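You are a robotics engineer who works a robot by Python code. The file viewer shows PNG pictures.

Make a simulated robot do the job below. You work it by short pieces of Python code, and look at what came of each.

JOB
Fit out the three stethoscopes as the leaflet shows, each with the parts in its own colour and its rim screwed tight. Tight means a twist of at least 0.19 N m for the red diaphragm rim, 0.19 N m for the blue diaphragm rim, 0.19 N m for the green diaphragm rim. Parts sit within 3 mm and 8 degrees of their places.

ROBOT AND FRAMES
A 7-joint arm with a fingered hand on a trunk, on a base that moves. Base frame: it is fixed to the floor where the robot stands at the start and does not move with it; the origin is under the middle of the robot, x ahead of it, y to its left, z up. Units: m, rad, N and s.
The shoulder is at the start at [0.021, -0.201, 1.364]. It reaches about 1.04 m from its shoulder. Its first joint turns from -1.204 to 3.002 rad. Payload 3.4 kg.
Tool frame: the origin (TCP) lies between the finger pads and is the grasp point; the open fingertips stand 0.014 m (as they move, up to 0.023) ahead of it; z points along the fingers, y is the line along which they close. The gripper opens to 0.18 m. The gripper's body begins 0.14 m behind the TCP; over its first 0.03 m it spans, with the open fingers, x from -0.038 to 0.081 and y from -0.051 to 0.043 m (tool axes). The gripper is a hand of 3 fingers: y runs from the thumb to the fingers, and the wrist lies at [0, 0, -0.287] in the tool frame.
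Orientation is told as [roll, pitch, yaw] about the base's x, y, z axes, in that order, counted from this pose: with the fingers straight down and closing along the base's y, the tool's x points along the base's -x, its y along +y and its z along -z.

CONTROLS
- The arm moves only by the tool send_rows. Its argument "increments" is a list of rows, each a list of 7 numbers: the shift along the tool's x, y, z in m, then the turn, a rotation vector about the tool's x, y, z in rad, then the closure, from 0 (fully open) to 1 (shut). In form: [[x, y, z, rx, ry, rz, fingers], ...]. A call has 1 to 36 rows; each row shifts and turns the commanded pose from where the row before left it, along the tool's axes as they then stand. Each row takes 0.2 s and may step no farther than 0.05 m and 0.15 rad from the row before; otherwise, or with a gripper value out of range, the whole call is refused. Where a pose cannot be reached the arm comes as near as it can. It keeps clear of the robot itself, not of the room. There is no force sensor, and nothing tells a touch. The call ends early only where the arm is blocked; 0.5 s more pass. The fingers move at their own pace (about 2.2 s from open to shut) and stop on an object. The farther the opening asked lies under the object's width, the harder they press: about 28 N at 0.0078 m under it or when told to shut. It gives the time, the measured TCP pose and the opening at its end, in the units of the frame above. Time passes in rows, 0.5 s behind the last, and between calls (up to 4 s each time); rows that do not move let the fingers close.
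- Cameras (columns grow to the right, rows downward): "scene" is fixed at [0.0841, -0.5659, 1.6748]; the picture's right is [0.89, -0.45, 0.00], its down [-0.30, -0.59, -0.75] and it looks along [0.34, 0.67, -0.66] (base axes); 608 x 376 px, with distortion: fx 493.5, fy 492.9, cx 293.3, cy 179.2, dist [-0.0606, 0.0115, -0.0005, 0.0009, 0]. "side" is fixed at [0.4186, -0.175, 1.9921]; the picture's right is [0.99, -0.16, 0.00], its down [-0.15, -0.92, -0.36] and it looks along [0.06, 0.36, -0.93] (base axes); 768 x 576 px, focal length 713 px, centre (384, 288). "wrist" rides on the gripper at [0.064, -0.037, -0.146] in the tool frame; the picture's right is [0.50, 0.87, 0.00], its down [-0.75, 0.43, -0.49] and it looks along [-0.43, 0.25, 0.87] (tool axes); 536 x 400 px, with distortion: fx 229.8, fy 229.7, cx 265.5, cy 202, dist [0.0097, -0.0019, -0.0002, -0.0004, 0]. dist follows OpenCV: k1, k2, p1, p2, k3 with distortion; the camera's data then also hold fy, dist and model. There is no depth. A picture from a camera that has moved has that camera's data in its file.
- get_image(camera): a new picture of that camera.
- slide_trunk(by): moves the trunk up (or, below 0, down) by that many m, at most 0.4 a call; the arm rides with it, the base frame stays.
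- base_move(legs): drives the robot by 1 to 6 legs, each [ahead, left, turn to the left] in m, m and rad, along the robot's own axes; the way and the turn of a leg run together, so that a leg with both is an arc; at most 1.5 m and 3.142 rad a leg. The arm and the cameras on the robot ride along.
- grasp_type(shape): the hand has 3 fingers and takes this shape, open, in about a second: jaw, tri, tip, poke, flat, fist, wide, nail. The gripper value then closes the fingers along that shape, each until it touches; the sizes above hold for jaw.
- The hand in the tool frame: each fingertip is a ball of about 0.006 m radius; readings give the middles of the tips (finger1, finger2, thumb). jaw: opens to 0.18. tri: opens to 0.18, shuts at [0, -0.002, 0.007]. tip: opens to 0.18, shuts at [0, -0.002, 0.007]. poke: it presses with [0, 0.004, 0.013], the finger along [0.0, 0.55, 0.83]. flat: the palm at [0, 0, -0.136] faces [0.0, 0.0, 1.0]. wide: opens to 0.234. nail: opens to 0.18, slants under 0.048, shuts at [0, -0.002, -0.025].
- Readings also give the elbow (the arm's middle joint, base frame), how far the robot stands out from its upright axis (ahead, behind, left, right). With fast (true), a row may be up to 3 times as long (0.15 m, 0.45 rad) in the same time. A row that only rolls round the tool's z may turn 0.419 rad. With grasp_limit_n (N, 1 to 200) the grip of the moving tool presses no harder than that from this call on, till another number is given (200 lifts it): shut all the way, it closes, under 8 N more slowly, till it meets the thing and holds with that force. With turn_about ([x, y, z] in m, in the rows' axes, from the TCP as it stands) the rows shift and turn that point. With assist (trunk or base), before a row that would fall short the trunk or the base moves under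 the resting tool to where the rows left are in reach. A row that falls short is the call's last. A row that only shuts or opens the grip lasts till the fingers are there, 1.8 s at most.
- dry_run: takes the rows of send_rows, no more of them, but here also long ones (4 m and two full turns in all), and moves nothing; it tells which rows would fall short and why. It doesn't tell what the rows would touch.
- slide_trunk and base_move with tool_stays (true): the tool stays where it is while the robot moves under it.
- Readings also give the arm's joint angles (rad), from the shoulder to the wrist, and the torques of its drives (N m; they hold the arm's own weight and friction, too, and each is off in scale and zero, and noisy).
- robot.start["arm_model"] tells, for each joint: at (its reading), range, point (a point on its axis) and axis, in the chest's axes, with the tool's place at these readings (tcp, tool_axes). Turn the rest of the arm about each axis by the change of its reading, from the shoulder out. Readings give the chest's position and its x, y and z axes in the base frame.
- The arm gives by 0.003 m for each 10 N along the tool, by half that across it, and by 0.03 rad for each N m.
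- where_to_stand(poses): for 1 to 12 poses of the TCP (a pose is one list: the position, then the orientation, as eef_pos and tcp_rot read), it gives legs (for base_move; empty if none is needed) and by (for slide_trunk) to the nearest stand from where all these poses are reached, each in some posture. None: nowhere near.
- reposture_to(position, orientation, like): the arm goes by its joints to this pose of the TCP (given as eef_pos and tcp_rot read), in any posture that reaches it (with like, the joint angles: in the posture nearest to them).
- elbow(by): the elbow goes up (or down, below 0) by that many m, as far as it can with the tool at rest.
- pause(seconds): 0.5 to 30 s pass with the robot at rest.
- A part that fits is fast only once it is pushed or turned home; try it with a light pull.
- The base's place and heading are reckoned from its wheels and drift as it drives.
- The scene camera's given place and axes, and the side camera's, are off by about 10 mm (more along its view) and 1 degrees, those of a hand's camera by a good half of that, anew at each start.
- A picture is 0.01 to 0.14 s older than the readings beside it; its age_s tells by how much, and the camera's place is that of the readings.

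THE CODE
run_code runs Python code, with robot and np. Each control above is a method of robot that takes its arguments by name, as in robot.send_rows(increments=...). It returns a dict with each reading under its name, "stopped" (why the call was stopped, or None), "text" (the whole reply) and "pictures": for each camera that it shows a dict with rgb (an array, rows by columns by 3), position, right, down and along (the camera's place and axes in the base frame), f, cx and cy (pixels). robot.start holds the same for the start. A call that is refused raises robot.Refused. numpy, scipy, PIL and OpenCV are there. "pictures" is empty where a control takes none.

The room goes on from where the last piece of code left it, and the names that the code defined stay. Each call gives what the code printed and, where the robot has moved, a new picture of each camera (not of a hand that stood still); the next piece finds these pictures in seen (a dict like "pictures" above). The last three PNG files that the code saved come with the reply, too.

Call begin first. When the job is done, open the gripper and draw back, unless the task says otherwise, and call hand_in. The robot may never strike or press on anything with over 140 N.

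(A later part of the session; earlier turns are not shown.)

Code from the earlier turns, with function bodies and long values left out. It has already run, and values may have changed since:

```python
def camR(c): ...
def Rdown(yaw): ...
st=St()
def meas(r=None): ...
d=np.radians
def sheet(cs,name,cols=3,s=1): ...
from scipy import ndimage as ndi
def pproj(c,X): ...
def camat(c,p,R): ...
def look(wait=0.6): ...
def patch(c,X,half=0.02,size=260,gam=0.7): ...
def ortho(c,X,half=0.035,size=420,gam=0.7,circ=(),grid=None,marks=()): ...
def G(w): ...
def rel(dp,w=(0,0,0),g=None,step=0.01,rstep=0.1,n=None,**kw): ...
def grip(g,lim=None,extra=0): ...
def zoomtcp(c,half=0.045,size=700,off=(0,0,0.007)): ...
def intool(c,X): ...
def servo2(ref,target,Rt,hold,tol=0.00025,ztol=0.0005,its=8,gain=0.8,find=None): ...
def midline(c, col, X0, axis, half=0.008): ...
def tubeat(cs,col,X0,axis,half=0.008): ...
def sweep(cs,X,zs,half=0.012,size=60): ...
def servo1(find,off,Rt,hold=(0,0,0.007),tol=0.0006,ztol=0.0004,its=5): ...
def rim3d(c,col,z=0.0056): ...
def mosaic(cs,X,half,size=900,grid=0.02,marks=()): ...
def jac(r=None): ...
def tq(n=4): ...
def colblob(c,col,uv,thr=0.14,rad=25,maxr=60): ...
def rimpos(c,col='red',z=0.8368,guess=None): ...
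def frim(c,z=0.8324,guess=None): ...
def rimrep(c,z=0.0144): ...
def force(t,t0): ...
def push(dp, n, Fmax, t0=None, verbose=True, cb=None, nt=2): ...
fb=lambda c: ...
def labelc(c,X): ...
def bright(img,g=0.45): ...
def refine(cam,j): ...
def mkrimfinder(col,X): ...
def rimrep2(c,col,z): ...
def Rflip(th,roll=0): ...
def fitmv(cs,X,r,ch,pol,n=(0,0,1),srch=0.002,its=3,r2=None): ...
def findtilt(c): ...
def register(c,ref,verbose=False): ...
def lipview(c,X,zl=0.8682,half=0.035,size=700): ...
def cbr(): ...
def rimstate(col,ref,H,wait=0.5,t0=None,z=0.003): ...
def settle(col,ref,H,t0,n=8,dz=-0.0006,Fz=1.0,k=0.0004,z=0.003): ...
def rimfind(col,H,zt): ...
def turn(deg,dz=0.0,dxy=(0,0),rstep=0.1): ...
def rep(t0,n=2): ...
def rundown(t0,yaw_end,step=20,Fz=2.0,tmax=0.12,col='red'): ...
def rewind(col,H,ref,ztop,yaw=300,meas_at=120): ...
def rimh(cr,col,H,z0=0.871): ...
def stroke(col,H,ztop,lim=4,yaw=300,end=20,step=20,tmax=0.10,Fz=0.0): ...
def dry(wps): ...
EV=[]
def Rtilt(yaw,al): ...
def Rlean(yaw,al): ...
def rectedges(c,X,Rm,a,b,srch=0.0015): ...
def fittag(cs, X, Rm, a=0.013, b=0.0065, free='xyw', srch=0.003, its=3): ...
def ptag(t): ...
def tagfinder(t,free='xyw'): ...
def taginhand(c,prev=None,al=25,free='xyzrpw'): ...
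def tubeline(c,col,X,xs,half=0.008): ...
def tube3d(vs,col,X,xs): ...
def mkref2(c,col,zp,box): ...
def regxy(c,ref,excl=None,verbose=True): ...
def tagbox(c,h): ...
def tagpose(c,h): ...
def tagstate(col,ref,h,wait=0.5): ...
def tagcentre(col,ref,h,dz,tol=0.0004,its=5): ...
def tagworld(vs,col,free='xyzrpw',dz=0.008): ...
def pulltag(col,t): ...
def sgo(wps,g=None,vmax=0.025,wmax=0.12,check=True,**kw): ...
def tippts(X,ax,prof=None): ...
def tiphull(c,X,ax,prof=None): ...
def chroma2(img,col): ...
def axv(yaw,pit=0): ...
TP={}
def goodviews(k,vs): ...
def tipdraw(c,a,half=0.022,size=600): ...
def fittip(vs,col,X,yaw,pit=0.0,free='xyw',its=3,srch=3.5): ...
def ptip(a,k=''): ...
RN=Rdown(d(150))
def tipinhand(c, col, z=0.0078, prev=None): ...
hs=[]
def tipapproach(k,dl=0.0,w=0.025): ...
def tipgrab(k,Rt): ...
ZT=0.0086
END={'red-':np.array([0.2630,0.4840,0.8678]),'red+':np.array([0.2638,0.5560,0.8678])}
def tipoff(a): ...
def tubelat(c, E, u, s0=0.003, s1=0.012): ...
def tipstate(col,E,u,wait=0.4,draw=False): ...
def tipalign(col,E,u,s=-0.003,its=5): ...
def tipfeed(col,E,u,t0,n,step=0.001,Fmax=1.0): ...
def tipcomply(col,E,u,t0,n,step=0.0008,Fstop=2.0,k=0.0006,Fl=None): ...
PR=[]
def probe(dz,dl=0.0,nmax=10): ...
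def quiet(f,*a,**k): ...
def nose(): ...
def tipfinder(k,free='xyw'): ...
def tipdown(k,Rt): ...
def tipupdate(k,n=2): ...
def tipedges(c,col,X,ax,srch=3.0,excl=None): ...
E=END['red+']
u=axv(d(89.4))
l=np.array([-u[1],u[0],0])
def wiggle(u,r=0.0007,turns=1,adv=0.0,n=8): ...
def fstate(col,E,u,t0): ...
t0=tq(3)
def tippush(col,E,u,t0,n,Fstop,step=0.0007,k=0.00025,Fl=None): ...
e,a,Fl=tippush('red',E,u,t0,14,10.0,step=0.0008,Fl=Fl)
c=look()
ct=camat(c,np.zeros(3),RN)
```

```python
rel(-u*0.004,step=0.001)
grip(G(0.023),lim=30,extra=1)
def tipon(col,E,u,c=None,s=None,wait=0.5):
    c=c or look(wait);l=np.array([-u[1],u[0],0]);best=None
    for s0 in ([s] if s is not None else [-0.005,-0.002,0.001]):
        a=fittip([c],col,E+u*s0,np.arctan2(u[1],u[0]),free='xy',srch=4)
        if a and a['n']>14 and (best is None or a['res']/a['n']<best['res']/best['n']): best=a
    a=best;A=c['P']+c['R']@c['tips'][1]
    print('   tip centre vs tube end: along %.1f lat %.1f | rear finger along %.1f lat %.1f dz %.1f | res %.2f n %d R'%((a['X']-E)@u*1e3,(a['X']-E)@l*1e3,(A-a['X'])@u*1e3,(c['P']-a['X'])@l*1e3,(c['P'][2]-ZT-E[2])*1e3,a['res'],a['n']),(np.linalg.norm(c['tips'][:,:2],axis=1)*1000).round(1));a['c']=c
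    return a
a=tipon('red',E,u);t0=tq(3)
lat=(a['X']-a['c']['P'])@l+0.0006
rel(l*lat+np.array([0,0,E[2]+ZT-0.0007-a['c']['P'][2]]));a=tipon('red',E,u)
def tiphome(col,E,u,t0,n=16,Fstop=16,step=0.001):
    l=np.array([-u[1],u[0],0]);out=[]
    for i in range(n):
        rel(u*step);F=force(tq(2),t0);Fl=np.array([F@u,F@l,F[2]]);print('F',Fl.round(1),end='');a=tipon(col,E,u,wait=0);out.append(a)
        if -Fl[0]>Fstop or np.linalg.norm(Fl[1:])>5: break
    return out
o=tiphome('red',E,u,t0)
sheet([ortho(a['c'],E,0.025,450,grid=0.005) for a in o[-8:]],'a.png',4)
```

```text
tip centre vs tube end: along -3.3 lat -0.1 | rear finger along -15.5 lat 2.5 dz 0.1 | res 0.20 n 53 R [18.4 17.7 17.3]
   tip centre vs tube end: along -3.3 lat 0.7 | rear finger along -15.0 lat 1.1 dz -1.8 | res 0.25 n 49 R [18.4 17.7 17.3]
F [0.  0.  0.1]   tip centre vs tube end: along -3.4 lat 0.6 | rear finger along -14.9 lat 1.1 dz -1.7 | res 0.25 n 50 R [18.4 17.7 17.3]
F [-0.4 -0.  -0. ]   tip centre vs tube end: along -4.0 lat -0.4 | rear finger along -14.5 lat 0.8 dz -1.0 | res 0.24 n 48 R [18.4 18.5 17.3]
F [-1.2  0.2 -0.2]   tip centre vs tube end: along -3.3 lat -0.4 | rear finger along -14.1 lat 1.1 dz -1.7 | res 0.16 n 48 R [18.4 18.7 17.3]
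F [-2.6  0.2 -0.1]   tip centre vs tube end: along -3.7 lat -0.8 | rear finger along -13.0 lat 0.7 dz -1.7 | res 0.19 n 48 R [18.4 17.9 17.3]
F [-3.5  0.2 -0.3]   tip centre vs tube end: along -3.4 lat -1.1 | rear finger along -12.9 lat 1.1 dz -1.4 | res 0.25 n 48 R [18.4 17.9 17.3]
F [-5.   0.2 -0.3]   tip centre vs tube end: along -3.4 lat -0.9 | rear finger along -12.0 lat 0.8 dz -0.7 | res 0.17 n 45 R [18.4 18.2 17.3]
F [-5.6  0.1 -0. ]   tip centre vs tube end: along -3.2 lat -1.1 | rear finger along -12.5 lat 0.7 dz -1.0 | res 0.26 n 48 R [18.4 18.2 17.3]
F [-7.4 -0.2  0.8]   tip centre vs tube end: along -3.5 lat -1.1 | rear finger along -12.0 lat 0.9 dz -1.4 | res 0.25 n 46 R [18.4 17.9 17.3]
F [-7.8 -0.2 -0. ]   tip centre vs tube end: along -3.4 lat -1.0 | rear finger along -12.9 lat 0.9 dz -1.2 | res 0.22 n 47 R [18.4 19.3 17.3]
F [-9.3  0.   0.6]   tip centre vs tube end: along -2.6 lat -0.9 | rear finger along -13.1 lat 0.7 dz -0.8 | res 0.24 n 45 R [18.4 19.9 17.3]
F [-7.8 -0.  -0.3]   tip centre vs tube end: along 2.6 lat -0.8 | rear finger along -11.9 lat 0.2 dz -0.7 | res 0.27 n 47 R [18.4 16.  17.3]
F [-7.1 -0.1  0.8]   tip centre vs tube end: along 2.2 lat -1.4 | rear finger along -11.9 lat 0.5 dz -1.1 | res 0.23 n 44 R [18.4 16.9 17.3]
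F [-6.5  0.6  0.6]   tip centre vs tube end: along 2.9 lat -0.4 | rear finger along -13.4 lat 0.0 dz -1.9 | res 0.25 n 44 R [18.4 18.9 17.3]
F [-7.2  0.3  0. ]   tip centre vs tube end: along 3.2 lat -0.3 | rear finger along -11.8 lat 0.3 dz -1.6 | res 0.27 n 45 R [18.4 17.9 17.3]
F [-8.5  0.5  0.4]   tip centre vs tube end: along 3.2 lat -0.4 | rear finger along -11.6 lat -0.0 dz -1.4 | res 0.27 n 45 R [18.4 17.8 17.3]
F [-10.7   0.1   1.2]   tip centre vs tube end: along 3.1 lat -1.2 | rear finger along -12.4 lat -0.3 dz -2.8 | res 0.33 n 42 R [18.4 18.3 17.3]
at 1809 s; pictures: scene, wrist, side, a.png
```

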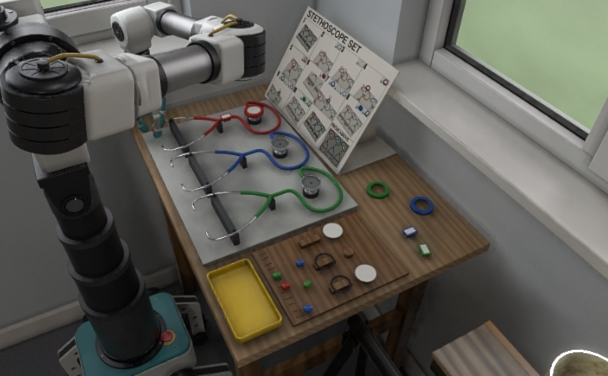

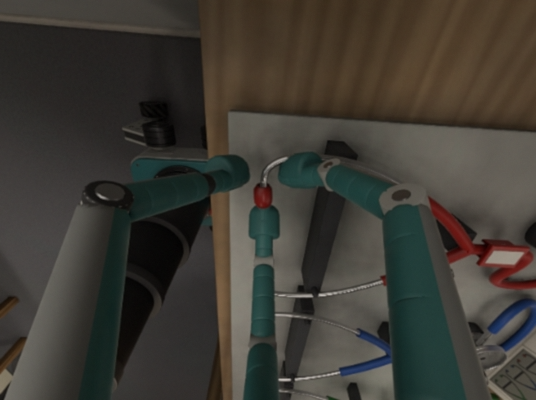

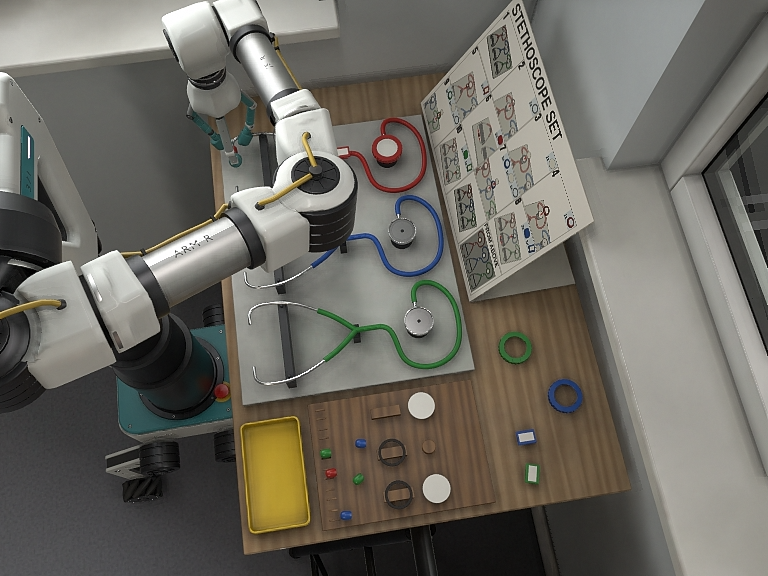

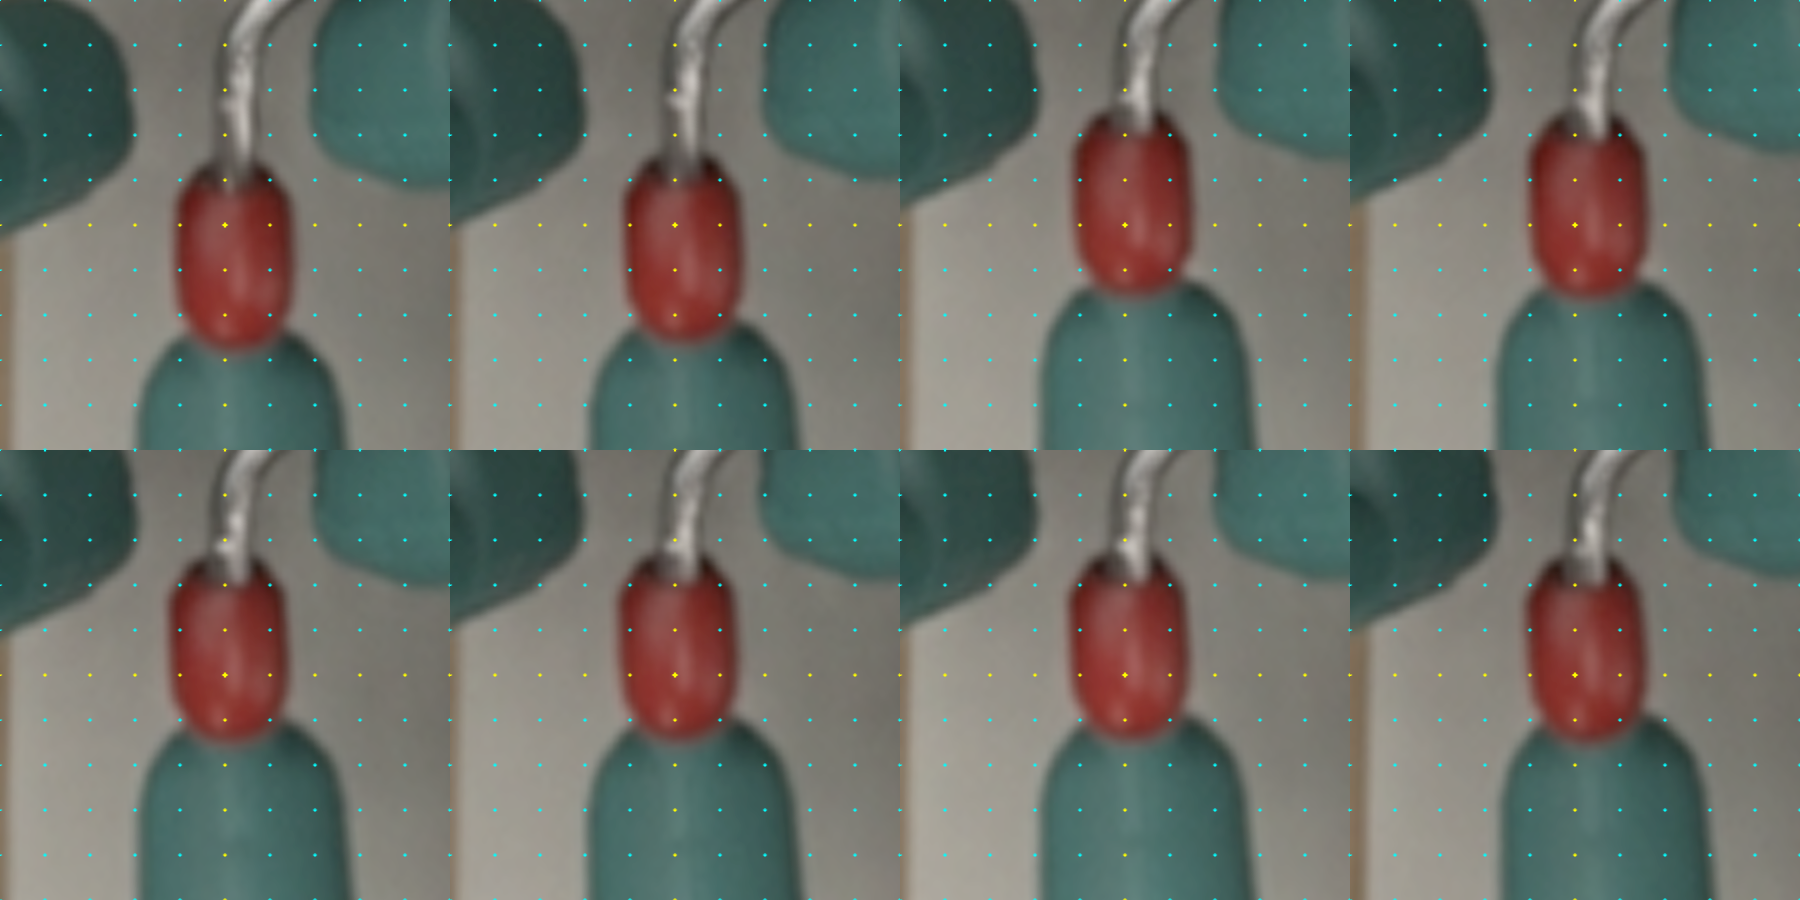

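```python
o=tiphome('red',E,u,t0,n=3,Fstop=13.5)
rel(-u*0.012,step=0.001)
a=tipon('red',E,u)
grip(G(0.03),lim=5)
rel([0,0,0.03],step=0.005)
c=look();a=tipon('red',E,u,c)
sheet([ortho(c,E,0.03,600,grid=0.005)],'a.png',1)
```

```text
F [-11.8  -0.   -0.2]   tip centre vs tube end: along 2.1 lat 0.2 | rear finger along -13.2 lat -0.1 dz -0.7 | res 0.37 n 45 R [18.4 20.6 17.3]
F [-13.6  -0.2   1.1]   tip centre vs tube end: along 2.6 lat -0.1 | rear finger along -11.0 lat -0.9 dz -1.6 | res 0.50 n 43 R [18.4 17.9 17.3]
   tip centre vs tube end: along 2.2 lat 0.6 | rear finger along -13.9 lat -0.1 dz -1.6 | res 0.27 n 45 R [18.4 14.5 17.3]
   tip centre vs tube end: along 1.7 lat 0.2 | rear finger along -19.2 lat 0.4 dz 29.2 | res 0.22 n 58 R [21.1 21.6 21.4]
at 1819 s; pictures: scene, wrist, side, a.png
```

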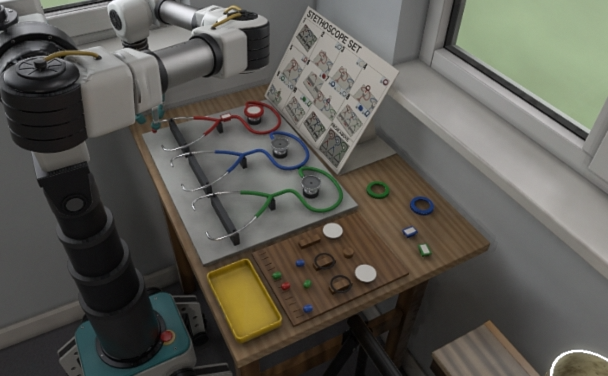

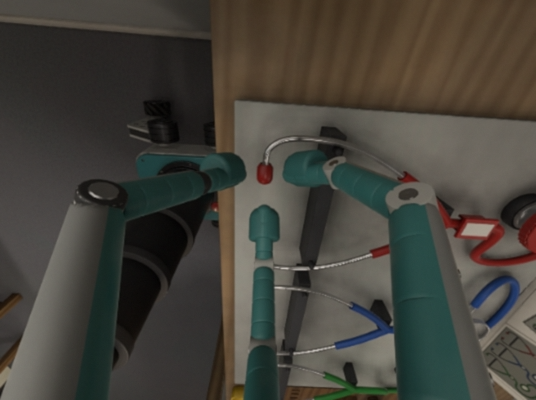

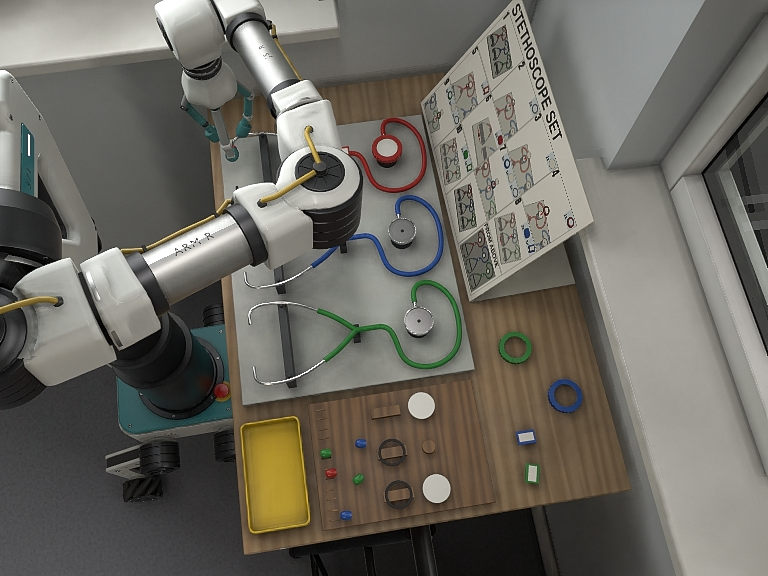

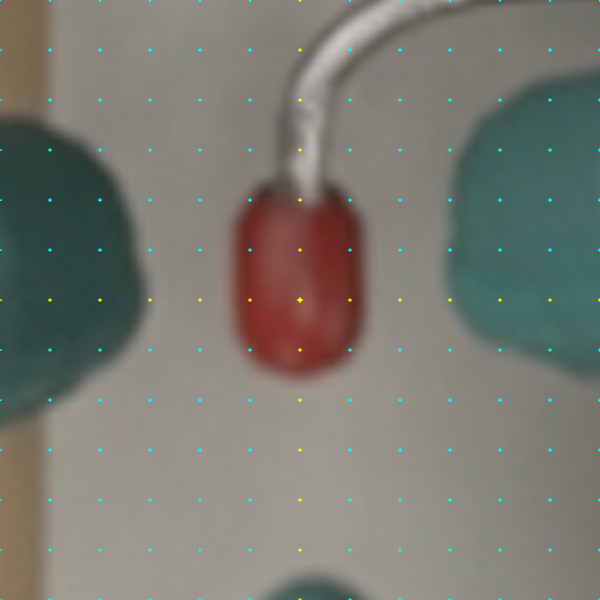

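```python
def tubelat(c,E,u,s0=0.003,s1=0.012):
    l=np.array([-u[1],u[0],0]);ss=np.arange(s0,s1,0.0005);ts=np.arange(-0.0065,0.00651,0.0001)
    P=E+ss[:,None,None]*u+ts[None,:,None]*l;uv=pproj((c['position'],camR(c)),P.reshape(-1,3))
    V=ndi.map_coordinates(c['rgb'].astype(float).mean(2),[uv[:,1],uv[:,0]],order=3).reshape(len(ss),len(ts))
    g=ndi.gaussian_filter1d(V,3,axis=1,order=1).mean(0);g=np.clip(g,-0.9,0.9);n=len(ts)//2
    sc=[max(-g[n+k-h]+g[n+k+h] for h in (23,25,27))-abs(k)*0.004 for k in range(-25,26)]
    return (np.argmax(sc)-25)*0.0001
print('check +',[round(tubelat(x['c'],E,u,0.006,0.012)*1e3,1) for x in hs if 'c' in x],'check -',[round(tubelat(x['c'],END['red-'],axv(d(269.4)),0.006,0.012)*1e3,1) for x in PR])
def tipinhand(c,col,z=0.0078,prev=None):
    ct=camat(c,np.zeros(3),RN);best=None
    for x0 in (0.001,-0.002):
        a=fittip([ct],col,np.array([x0,-0.0008,-z]),0.0)
        if a is not None and a['n']>=15 and (best is None or a['res']/a['n']<best['res']/best['n']): best=a
        if best is not None and best['n']>25 and best['res']<0.6: break
    a=best
    if a is None: print('TIP NOT FOUND');raise RuntimeError('lost')
    a['ct']=ct;print('t %.0f in hand (mouth +x) mm'%st.r['t'],(a['X']*1000).round(1),'yaw %.1f res %.2f n %d bias %.2f'%(np.degrees(a['yaw']),a['res'],a['n'],a['b']),'R',(np.linalg.norm(c['tips'][:,:2],axis=1)*1000).round(1));hs.append(a);return a
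def tipdown(k,Rt):
    ax=axv(TP[k]['yaw']);l=np.array([-ax[1],ax[0],0]);off=-0.0016*ax+0.0002*l
    c,e=servo1(tipfinder(k),off+np.array([0,0,0.0035]),Rt,hold=(0,0,0.007),tol=0.0005,ztol=0.001,its=4)
    hit,t0,F=push([0,0,-0.0006],10,0.8)
    if F[2]>2.5: rel([0,0,0.0003])
    c=look();X=tipfinder(k)(c);print('in tool',(intool(c,X)*1000).round(1));return c
sgo([(np.array([0.30,0.50,0.93]),Rdown(d(220))),(np.array([0.37,0.25,0.93]),Rdown(d(170))),(np.array([0.36,-0.03,0.90]),Rdown(d(150)))],vmax=0.035)
TP['r2']['yaw']=d(1)
Rt=tipapproach('r2',dl=-4,w=0.023)
c=look();sheet([np.array(zoomtcp(c,0.06,700))],'a.png',1)
```

```text
check + [np.float64(-0.3), np.float64(-0.5), np.float64(-0.5), np.float64(-0.3)] check - [np.float64(0.0), np.float64(0.0), np.float64(0.0), np.float64(0.0)]
  r2 [ 0.3578 -0.0348  0.8346] yaw 1.4 pit -0.0 res 0.26 n 59 bias -0.16
servo err mm [ -0.36  -0.03 -15.44] rot [0.0005 0.0013 0.0003]
  r2 [ 0.3587 -0.0362  0.8346] yaw -0.9 pit -0.0 res 0.37 n 57 bias -0.13
servo err mm [-1.22 -0.04  1.05] rot [0.0004 0.0012 0.0014]
  r2 [ 0.3577 -0.035   0.8346] yaw 0.8 pit -0.0 res 0.45 n 57 bias -0.06
servo err mm [-0.77  0.07  0.42] rot [0.0002 0.0004 0.0017]
at 1833 s; pictures: scene, wrist, side, a.png
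```

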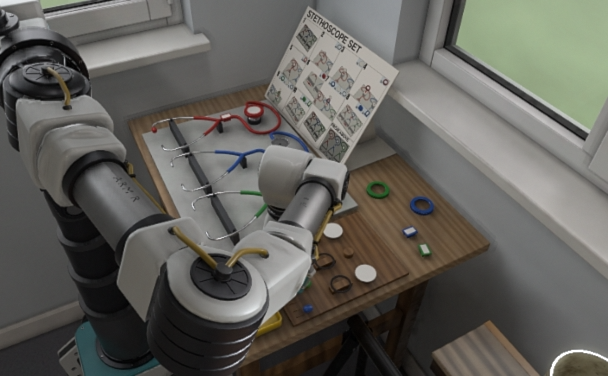

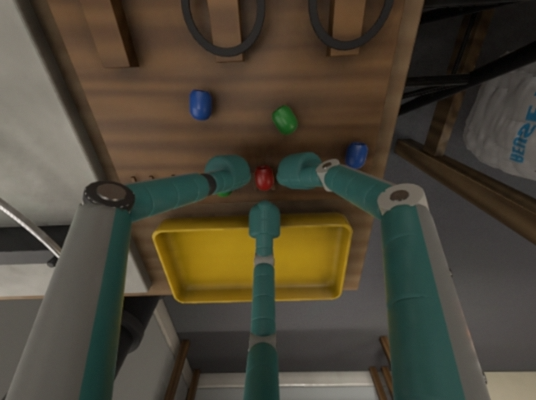

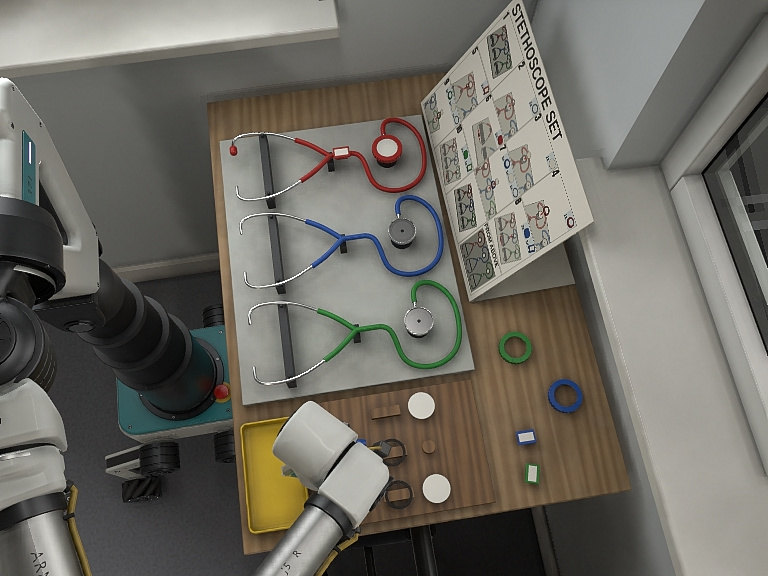

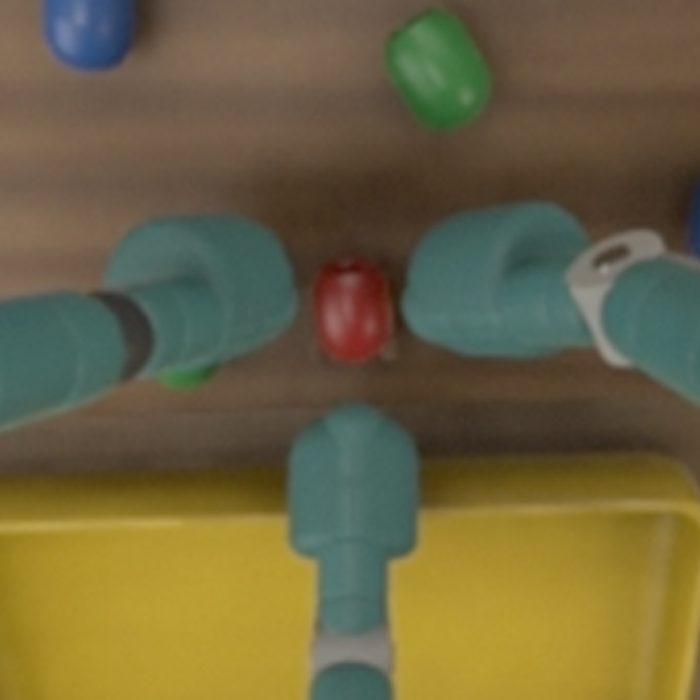

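```python
a=tipgrab('r2',Rt)
grip(1.0,lim=3,extra=1);a=tipinhand(look(1),'red',ZT)
sheet([patch(x['ct'],np.array([0,0,-ZT]),0.035,450) for x in (hs[0],hs[1],hs[3],hs[4])],'a.png',4)
```

```text
r2 [ 0.3579 -0.035   0.8346] yaw -1.8 pit -0.0 res 0.44 n 57 bias 0.03
servo err mm [ -1.33   0.29 -12.12] rot [0.0002 0.0004 0.0017]
  r2 [ 0.3583 -0.0348  0.8346] yaw 0.3 pit -0.0 res 0.69 n 55 bias -0.26
servo err mm [ 0.03 -0.61 -0.14] rot [0.0012 0.0014 0.0013]
  r2 [ 0.3588 -0.0347  0.8346] yaw 0.3 pit -0.0 res 0.62 n 59 bias -0.27
servo err mm [0.06 0.01 0.17] rot [0.0012 0.0015 0.0014]
0 P [ 0.3553 -0.0348  0.8432] F [0.1 0.1 0. ] t7 0.14 
1 P [ 0.3563 -0.034   0.8434] F [ 0.  -0.1  0.5] t7 0.13 
2 P [ 0.3558 -0.0356  0.8419] F [ 0.2  0.2 -0.3] t7 0.14 
3 P [ 0.3558 -0.0356  0.8419] F [-0.  0.  0.] t7 0.15 
4 P [ 0.356  -0.0351  0.8419] F [-0.3 -0.9  3.7] t7 0.15 
  r2 [ 0.3582 -0.0357  0.8346] yaw 0.5 pit -0.0 res 0.60 n 58 bias -0.27
in tool [ 1.7 -0.7  7.7]
TCP z 0.8422609149007052
t 1846 in hand (mouth +x) mm [ 1.7 -0.3 -7.8] yaw 3.6 res 0.60 n 58 bias -0.26 R [18.  17.9 17.9]
t 1848 in hand (mouth +x) mm [-1.   0.2 -7.8] yaw 15.1 res 0.34 n 18 bias -1.22 R [12.9 10.5 12.6]
t 1850 in hand (mouth +x) mm [ 4.2  0.4 -7.8] yaw 0.6 res 0.54 n 21 bias 0.05 R [12.9 10.5 12.6]
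t 1851 in hand (mouth +x) mm [-1.4  0.2 -7.8] yaw 16.5 res 0.32 n 18 bias -1.19 R [12.9 10.5 12.6]
t 1853 in hand (mouth +x) mm [ 3.3 -0.8 -8.6] yaw -34.5 res 0.81 n 15 bias 0.13 R [11.7 10.5 11.3]
at 1853 s; pictures: scene, wrist, side, a.png
```

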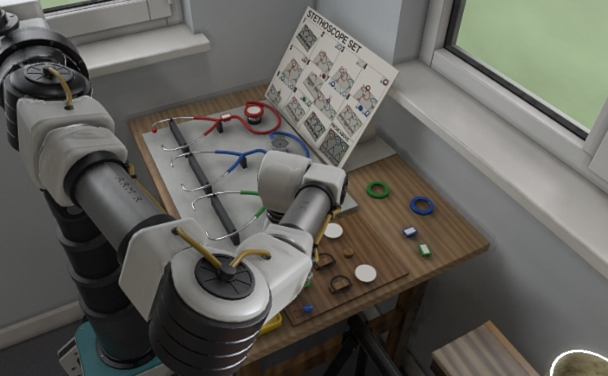

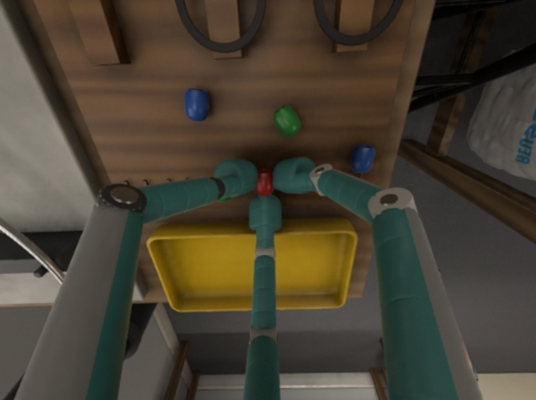

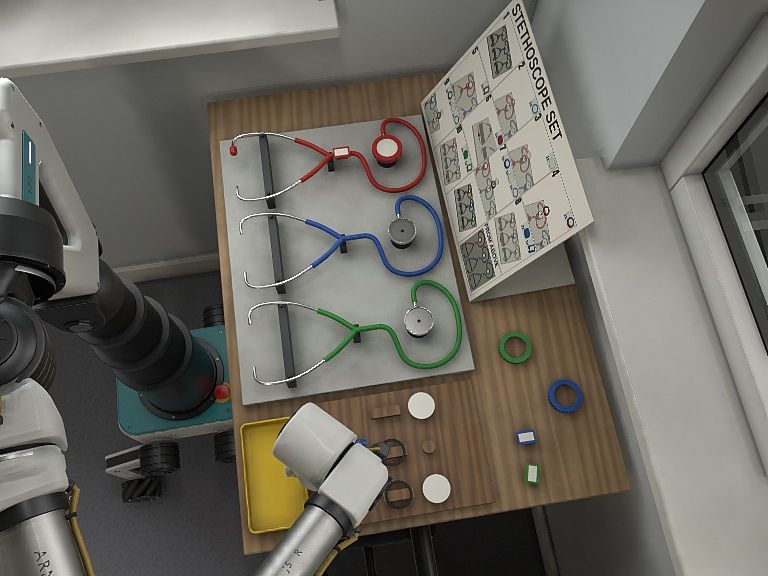

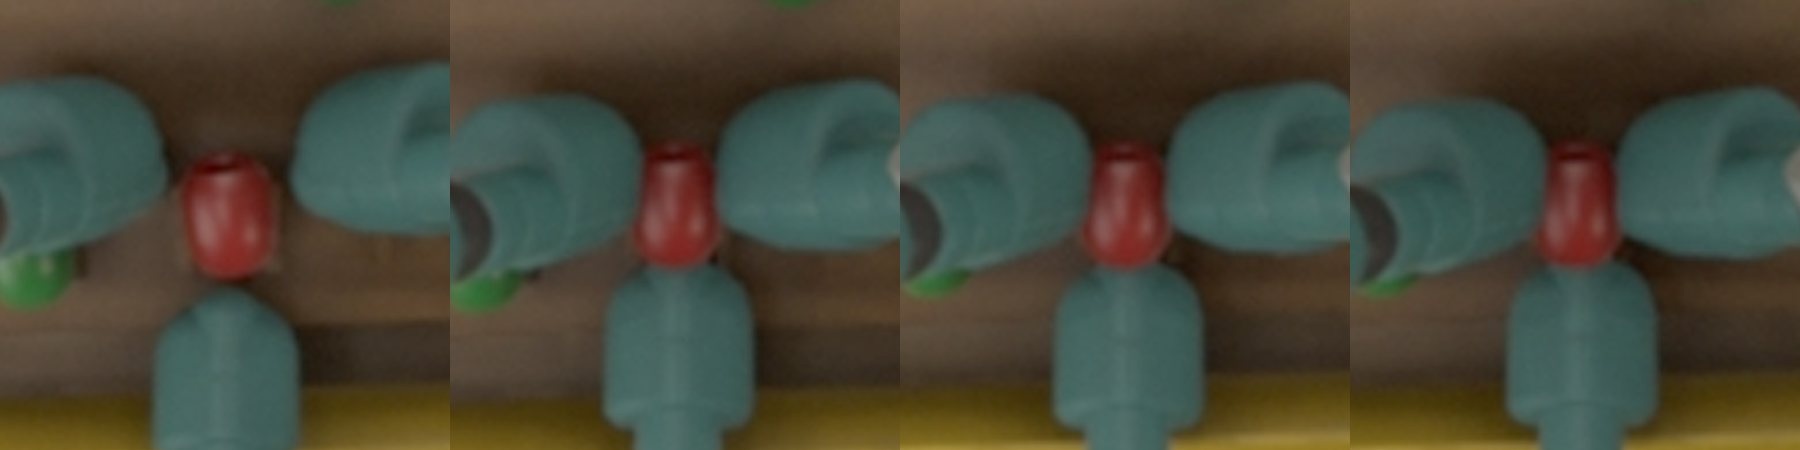

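```python
tipinhand_old=tipinhand
def tipinhand(c,col,z=0.0086,prev=None):
    ct=camat(c,np.zeros(3),RN);xs=np.arange(-0.017,0.019,0.0002);ys=np.arange(-0.011,0.011,0.0002)
    gx,gy=np.meshgrid(xs,ys,indexing='ij');uv=pproj((ct['position'],camR(ct)),np.c_[gx.ravel(),gy.ravel(),np.full(gx.size,-z)])
    I=ndi.map_coordinates(chroma2(c['rgb'],col),[uv[:,1],uv[:,0]],order=3).reshape(gx.shape)
    hi=np.percentile(I,92);m=I>max(0.45*hi,0.04);m=ndi.binary_fill_holes(ndi.binary_closing(m,iterations=4));lb,n=ndi.label(m)
    if n==0: print('TIP NOT FOUND');raise RuntimeError('lost')
    m=lb==(np.argmax(ndi.sum(m,lb,range(1,n+1)))+1);area=m.sum()*0.04
    if area<90: print('TIP NOT FOUND',area);raise RuntimeError('lost')
    w=m.sum(1)*0.2;rows=np.nonzero(w>4)[0];x0,x1=xs[rows[0]],xs[rows[-1]]
    mid=np.array([(ys[r_].min()+ys[r_].max())/2 if r_.any() else np.nan for r_ in m])
    yr=np.nanmean(mid[(xs>x0+0.002)&(xs<x0+0.006)]);yf=np.nanmean(mid[(xs>x1-0.003)&(xs<x1-0.0005)])
    yaw=np.arctan2(yf-yr,x1-x0-0.006);X=np.array([(x0+x1)/2,(yf+yr)/2,-z])
    a=dict(X=X,yaw=yaw,pit=0.0,ct=ct,E=[],L=x1-x0,area=area)
    print('t %.0f in hand (mouth +x) mm'%st.r['t'],(X*1000).round(1),'yaw %.1f L %.1f area %.0f'%(np.degrees(yaw),a['L']*1e3,area),'R',(np.linalg.norm(c['tips'][:,:2],axis=1)*1000).round(1));hs.append(a);return a
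old=list(hs)
for x in old+PR: tipinhand(x['ct'],'red')
hs.clear()
```

```text
t 1853 in hand (mouth +x) mm [ 1.  -0.3 -8.6] yaw 1.8 L 21.6 area 272 R [18.  17.9 17.9]
t 1853 in hand (mouth +x) mm [ 3.6 -0.1 -8.6] yaw -1.1 L 20.8 area 223 R [12.9 10.5 12.6]
t 1853 in hand (mouth +x) mm [ 3.7 -0.1 -8.6] yaw -1.3 L 21.0 area 227 R [12.9 10.5 12.6]
t 1853 in hand (mouth +x) mm [ 3.7 -0.1 -8.6] yaw -1.3 L 21.0 area 228 R [12.9 10.5 12.6]
t 1853 in hand (mouth +x) mm [ 3.8 -0.6 -8.6] yaw -1.0 L 21.2 area 211 R [11.7 10.5 11.3]
t 1853 in hand (mouth +x) mm [ 1.4 -1.5 -8.6] yaw 0.0 L 17.2 area 183 R [14.1 11.6 11.7]
t 1853 in hand (mouth +x) mm [ 1.  -1.8 -8.6] yaw -0.2 L 16.8 area 178 R [14.5 11.6 11.7]
t 1853 in hand (mouth +x) mm [ 2.3 -1.6 -8.6] yaw 1.1 L 17.8 area 183 R [15.  11.3 11.7]
t 1853 in hand (mouth +x) mm [ 3.2 -1.5 -8.6] yaw 1.0 L 18.0 area 182 R [13.3 11.6 11.7]
at 1853 s; pictures: none, as the robot has not moved
```

```python
def carrytip(col,key,via):
    E=END[key];sg=1 if key[-1]=='+' else -1;ang=89.4 if sg>0 else 269.4;u=axv(d(ang))
    hs.clear();p,R=meas()
    sgo([(np.r_[p[:2],0.895],R)],vmax=0.015);a0=tipinhand(look(),col)
    for p,yw in via:
        sgo([(np.array(p),Rdown(d(yw)))],vmax=0.02,wmax=0.09);a=tipinhand(look(),col)
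        assert np.linalg.norm(a['X']-a0['X'])<0.002
    yh=np.mean([x['yaw'] for x in hs[-2:]]);Rt=Rdown(d(150+ang)-yh)
    P=E-u*0.0155-Rt@tipoff(a)
    sgo([(P+np.array([0,0,0.03]),Rt)],vmax=0.015,wmax=0.09);sgo([(P+np.array([0,0,0.012]),Rt),(P,Rt)],vmax=0.008)
    e,a=tipalign(col,E,u,s=-0.0045)
    sheet([patch(a['ct'],np.array([0.004,0,-ZT]),0.024,700),ortho(a['c'],E,0.035,700,grid=0.005)],'a.png',2)
    return E,u
END['red-'][2]=END['red+'][2]=0.8681
E,u=carrytip('red','red-',[((0.37,0.16,0.915),125),((0.33,0.36,0.915),90),((0.27,0.50,0.912),62)])
```

```text
t 1855 in hand (mouth +x) mm [ 3.3 -0.4 -8.6] yaw -1.7 L 19.8 area 195 R [11.7 10.5 11.3]
t 1859 in hand (mouth +x) mm [ 2.9 -0.2 -8.6] yaw -0.8 L 19.0 area 187 R [11.7  9.1 11.3]
t 1863 in hand (mouth +x) mm [ 3.  -0.4 -8.6] yaw -2.3 L 19.6 area 195 R [11.7  9.6 11.3]
t 1867 in hand (mouth +x) mm [ 2.9 -0.4 -8.6] yaw -1.1 L 19.4 area 194 R [11.7  9.6 11.3]
t 1871 in hand (mouth +x) mm [ 3.1 -0.4 -8.6] yaw -1.9 L 19.4 area 194 R [12.8  9.  11.3]
   mouth past end -7.0 lat 0.4 (tube 0.0) dz 0.9 mm, yaw err 0.0
t 1872 in hand (mouth +x) mm [ 3.1 -0.4 -8.6] yaw -2.2 L 19.4 area 193 R [12.8  9.  11.3]
   mouth past end -4.4 lat -0.9 (tube -0.3) dz 0.7 mm, yaw err -0.3
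t 1873 in hand (mouth +x) mm [ 3.1 -0.4 -8.6] yaw -1.8 L 19.4 area 194 R [12.8  9.  11.3]
   mouth past end -3.7 lat 0.6 (tube 0.0) dz -0.4 mm, yaw err 0.1
t 1874 in hand (mouth +x) mm [ 3.1 -0.3 -8.6] yaw -1.8 L 19.4 area 194 R [12.8  9.  11.3]
   mouth past end -5.8 lat -0.2 (tube -0.1) dz 0.5 mm, yaw err 0.1
t 1875 in hand (mouth +x) mm [ 3.   0.2 -8.6] yaw -2.6 L 19.2 area 192 R [12.8  9.  12.9]
   mouth past end -4.2 lat 0.7 (tube -0.3) dz -0.1 mm, yaw err -0.7
at 1876 s; pictures: scene, wrist, side, a.png
```

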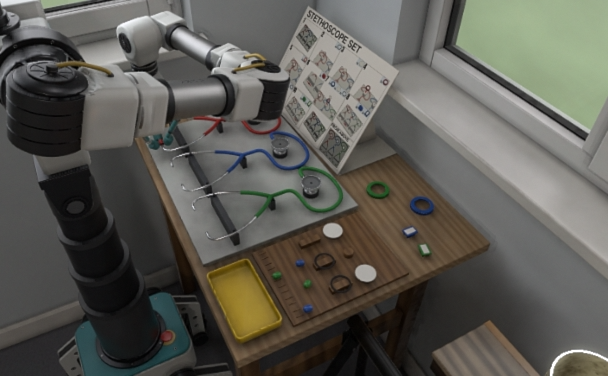

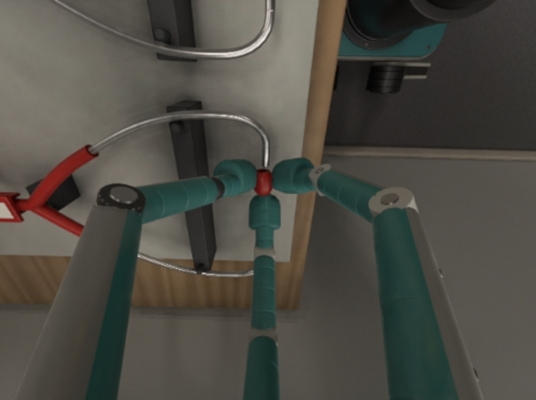

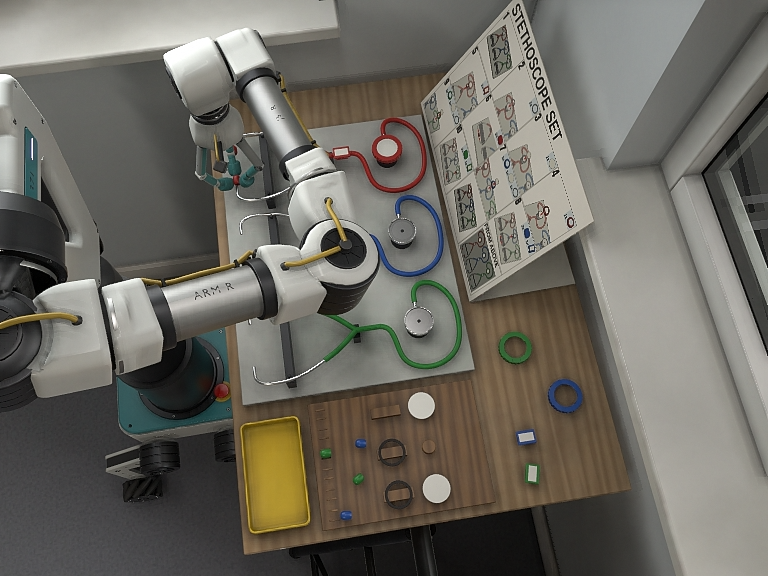

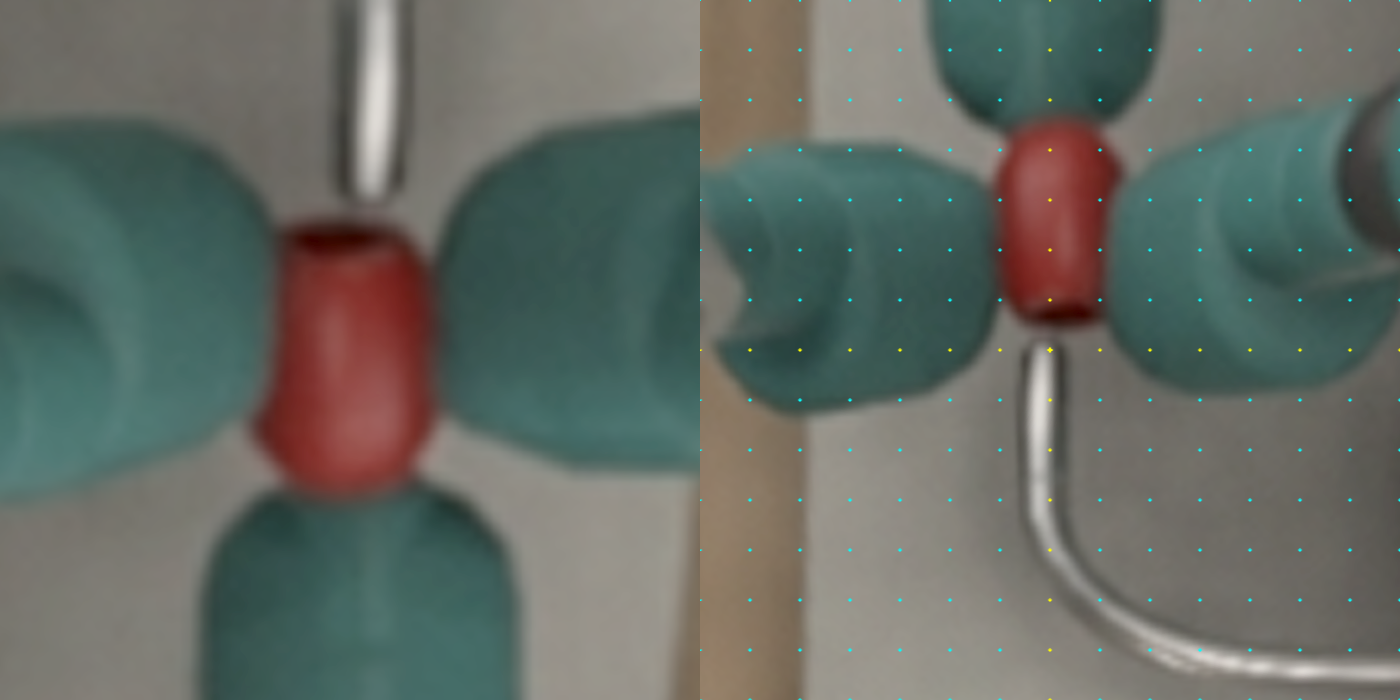

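```python
def mouthlat(a):
    ct=a['ct'];xs=a['X'][0]+np.arange(0.0055,0.0105,0.0002);ys=a['X'][1]+np.arange(-0.006,0.006,0.0001)
    gx,gy=np.meshgrid(xs,ys,indexing='ij');uv=pproj((ct['position'],camR(ct)),np.c_[gx.ravel(),gy.ravel(),np.full(gx.size,a['X'][2])])
    V=ndi.map_coordinates(ct['rgb'].astype(float).mean(2),[uv[:,1],uv[:,0]],order=3).reshape(gx.shape).min(0)
    th=V.min()+0.45*(min(V[:8].mean(),V[-8:].mean())-V.min());w=np.clip(th-V,0,None)**0.5
    return (w*ys).sum()/max(w.sum(),1e-9)
def tipstate(col,E,u,wait=0.5):
    c=look(wait);a=tipinhand(c,col,ZT);l=np.array([-u[1],u[0],0])
    Rw=c['R']@RN.T;M=c['P']+Rw@(a['X']+axv(a['yaw'])*0.0085);s=(M-E)@u
    if s<-0.003: M=c['P']+Rw@np.array([a['X'][0]+0.0085,mouthlat(a),a['X'][2]])
    lt=tubelat(c,E,u,max(0.003,s+0.006),max(0.012,s+0.011))
    e=np.array([s,(M-E)@l-lt,M[2]-E[2]]);print('   mouth past end %.1f lat %.1f (tube %.1f) dz %.1f mm'%(e[0]*1e3,e[1]*1e3,lt*1e3,e[2]*1e3))
    a['c']=c;return e,a
def tipinsert(col,E,u):
    hs.clear();l=np.array([-u[1],u[0],0])
    e,a=tipalign(col,E,u,s=-0.0045)
    t0=tq(3)
    e,a,Fl=tipcomply(col,E,u,t0,8,step=0.001,Fstop=0.7,k=0.0004)
    grip(1.0,lim=6,extra=0)
    e,a,Fl=tippush(col,E,u,t0,10,4.0,step=0.0008,Fl=Fl)
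    sheet([patch(x['ct'],np.array([0.004,0,-ZT]),0.024,450) for x in (hs[::max(1,len(hs)//7)][:7]+[hs[-1]])],'a.png',4)
    return e,Fl,t0
e,Fl,t0=tipinsert('red',E,u)
```

```text
t 1876 in hand (mouth +x) mm [ 3.   0.1 -8.6] yaw -2.7 L 19.2 area 191 R [12.8  9.  12.9]
   mouth past end -4.8 lat 0.9 (tube -0.5) dz 0.4 mm
t 1877 in hand (mouth +x) mm [ 3.1  0.2 -8.6] yaw -2.3 L 19.4 area 191 R [12.8  9.  12.9]
   mouth past end -5.1 lat 0.3 (tube -0.4) dz -0.4 mm
F along,left,up [ 0.  -0.  -0.1]
t 1882 in hand (mouth +x) mm [ 3.1  0.  -8.6] yaw -2.1 L 19.0 area 192 R [11.1  9.  12.9]
   mouth past end -2.4 lat -0.4 (tube -0.6) dz -1.1 mm
F along,left,up [ 0.  -0.  -0.3]
t 1883 in hand (mouth +x) mm [ 3.2  0.1 -8.6] yaw -1.9 L 19.2 area 192 R [11.1  9.  12.9]
   mouth past end -2.4 lat -0.3 (tube -0.6) dz -1.1 mm
F along,left,up [-0.3 -0.3  0.2]
t 1884 in hand (mouth +x) mm [ 2.6 -0.1 -8.6] yaw -3.5 L 18.4 area 187 R [11.9  9.  12.9]
   mouth past end -2.2 lat -1.1 (tube 0.0) dz -1.0 mm
F along,left,up [-1.3 -0.8 -0.1]
t 1886 in hand (mouth +x) mm [ 2.3 -0.2 -8.6] yaw -3.7 L 18.2 area 187 R [11.9  9.  12.9]
   mouth past end -2.4 lat -1.0 (tube 0.0) dz -1.2 mm
F along,left,up [-1.9  0.1 -0.4]
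t 1888 in hand (mouth +x) mm [ 2.3 -0.8 -8.6] yaw -2.7 L 18.2 area 181 R [11.9  8.2 10.8]
   mouth past end -1.5 lat -1.5 (tube 0.0) dz -0.7 mm
F along,left,up [-2.2  0.5 -0.5]
t 1889 in hand (mouth +x) mm [ 2.2 -0.6 -8.6] yaw -3.4 L 18.0 area 178 R [11.6  9.4 11.4]
   mouth past end -1.0 lat -1.1 (tube 0.0) dz -0.5 mm
F along,left,up [-3.4  0.4 -0.3]
t 1891 in hand (mouth +x) mm [ 2.  -0.7 -8.6] yaw -3.0 L 18.0 area 176 R [11.6  9.4 11.4]
   mouth past end -0.0 lat -1.6 (tube -0.3) dz -0.6 mm
F along,left,up [-3.2  0.4 -0.3]
t 1892 in hand (mouth +x) mm [ 2.  -0.8 -8.6] yaw -3.0 L 18.0 area 177 R [11.6  9.4 11.4]
   mouth past end 0.0 lat -1.7 (tube -0.2) dz -0.6 mm
F along,left,up [-3.6  0.4  0.1]
t 1894 in hand (mouth +x) mm [ 1.7 -0.7 -8.6] yaw -3.8 L 17.8 area 175 R [11.6  8.9 11.4]
   mouth past end 0.6 lat -1.7 (tube -0.3) dz -2.3 mm
F along,left,up [-4.4  0.3 -0.2]
t 1895 in hand (mouth +x) mm [ 1.5 -0.7 -8.6] yaw -3.9 L 17.8 area 175 R [11.6  8.6 11.4]
   mouth past end 0.9 lat -1.7 (tube 0.0) dz -2.0 mm
at 1895 s; pictures: scene, wrist, side, a.png
```

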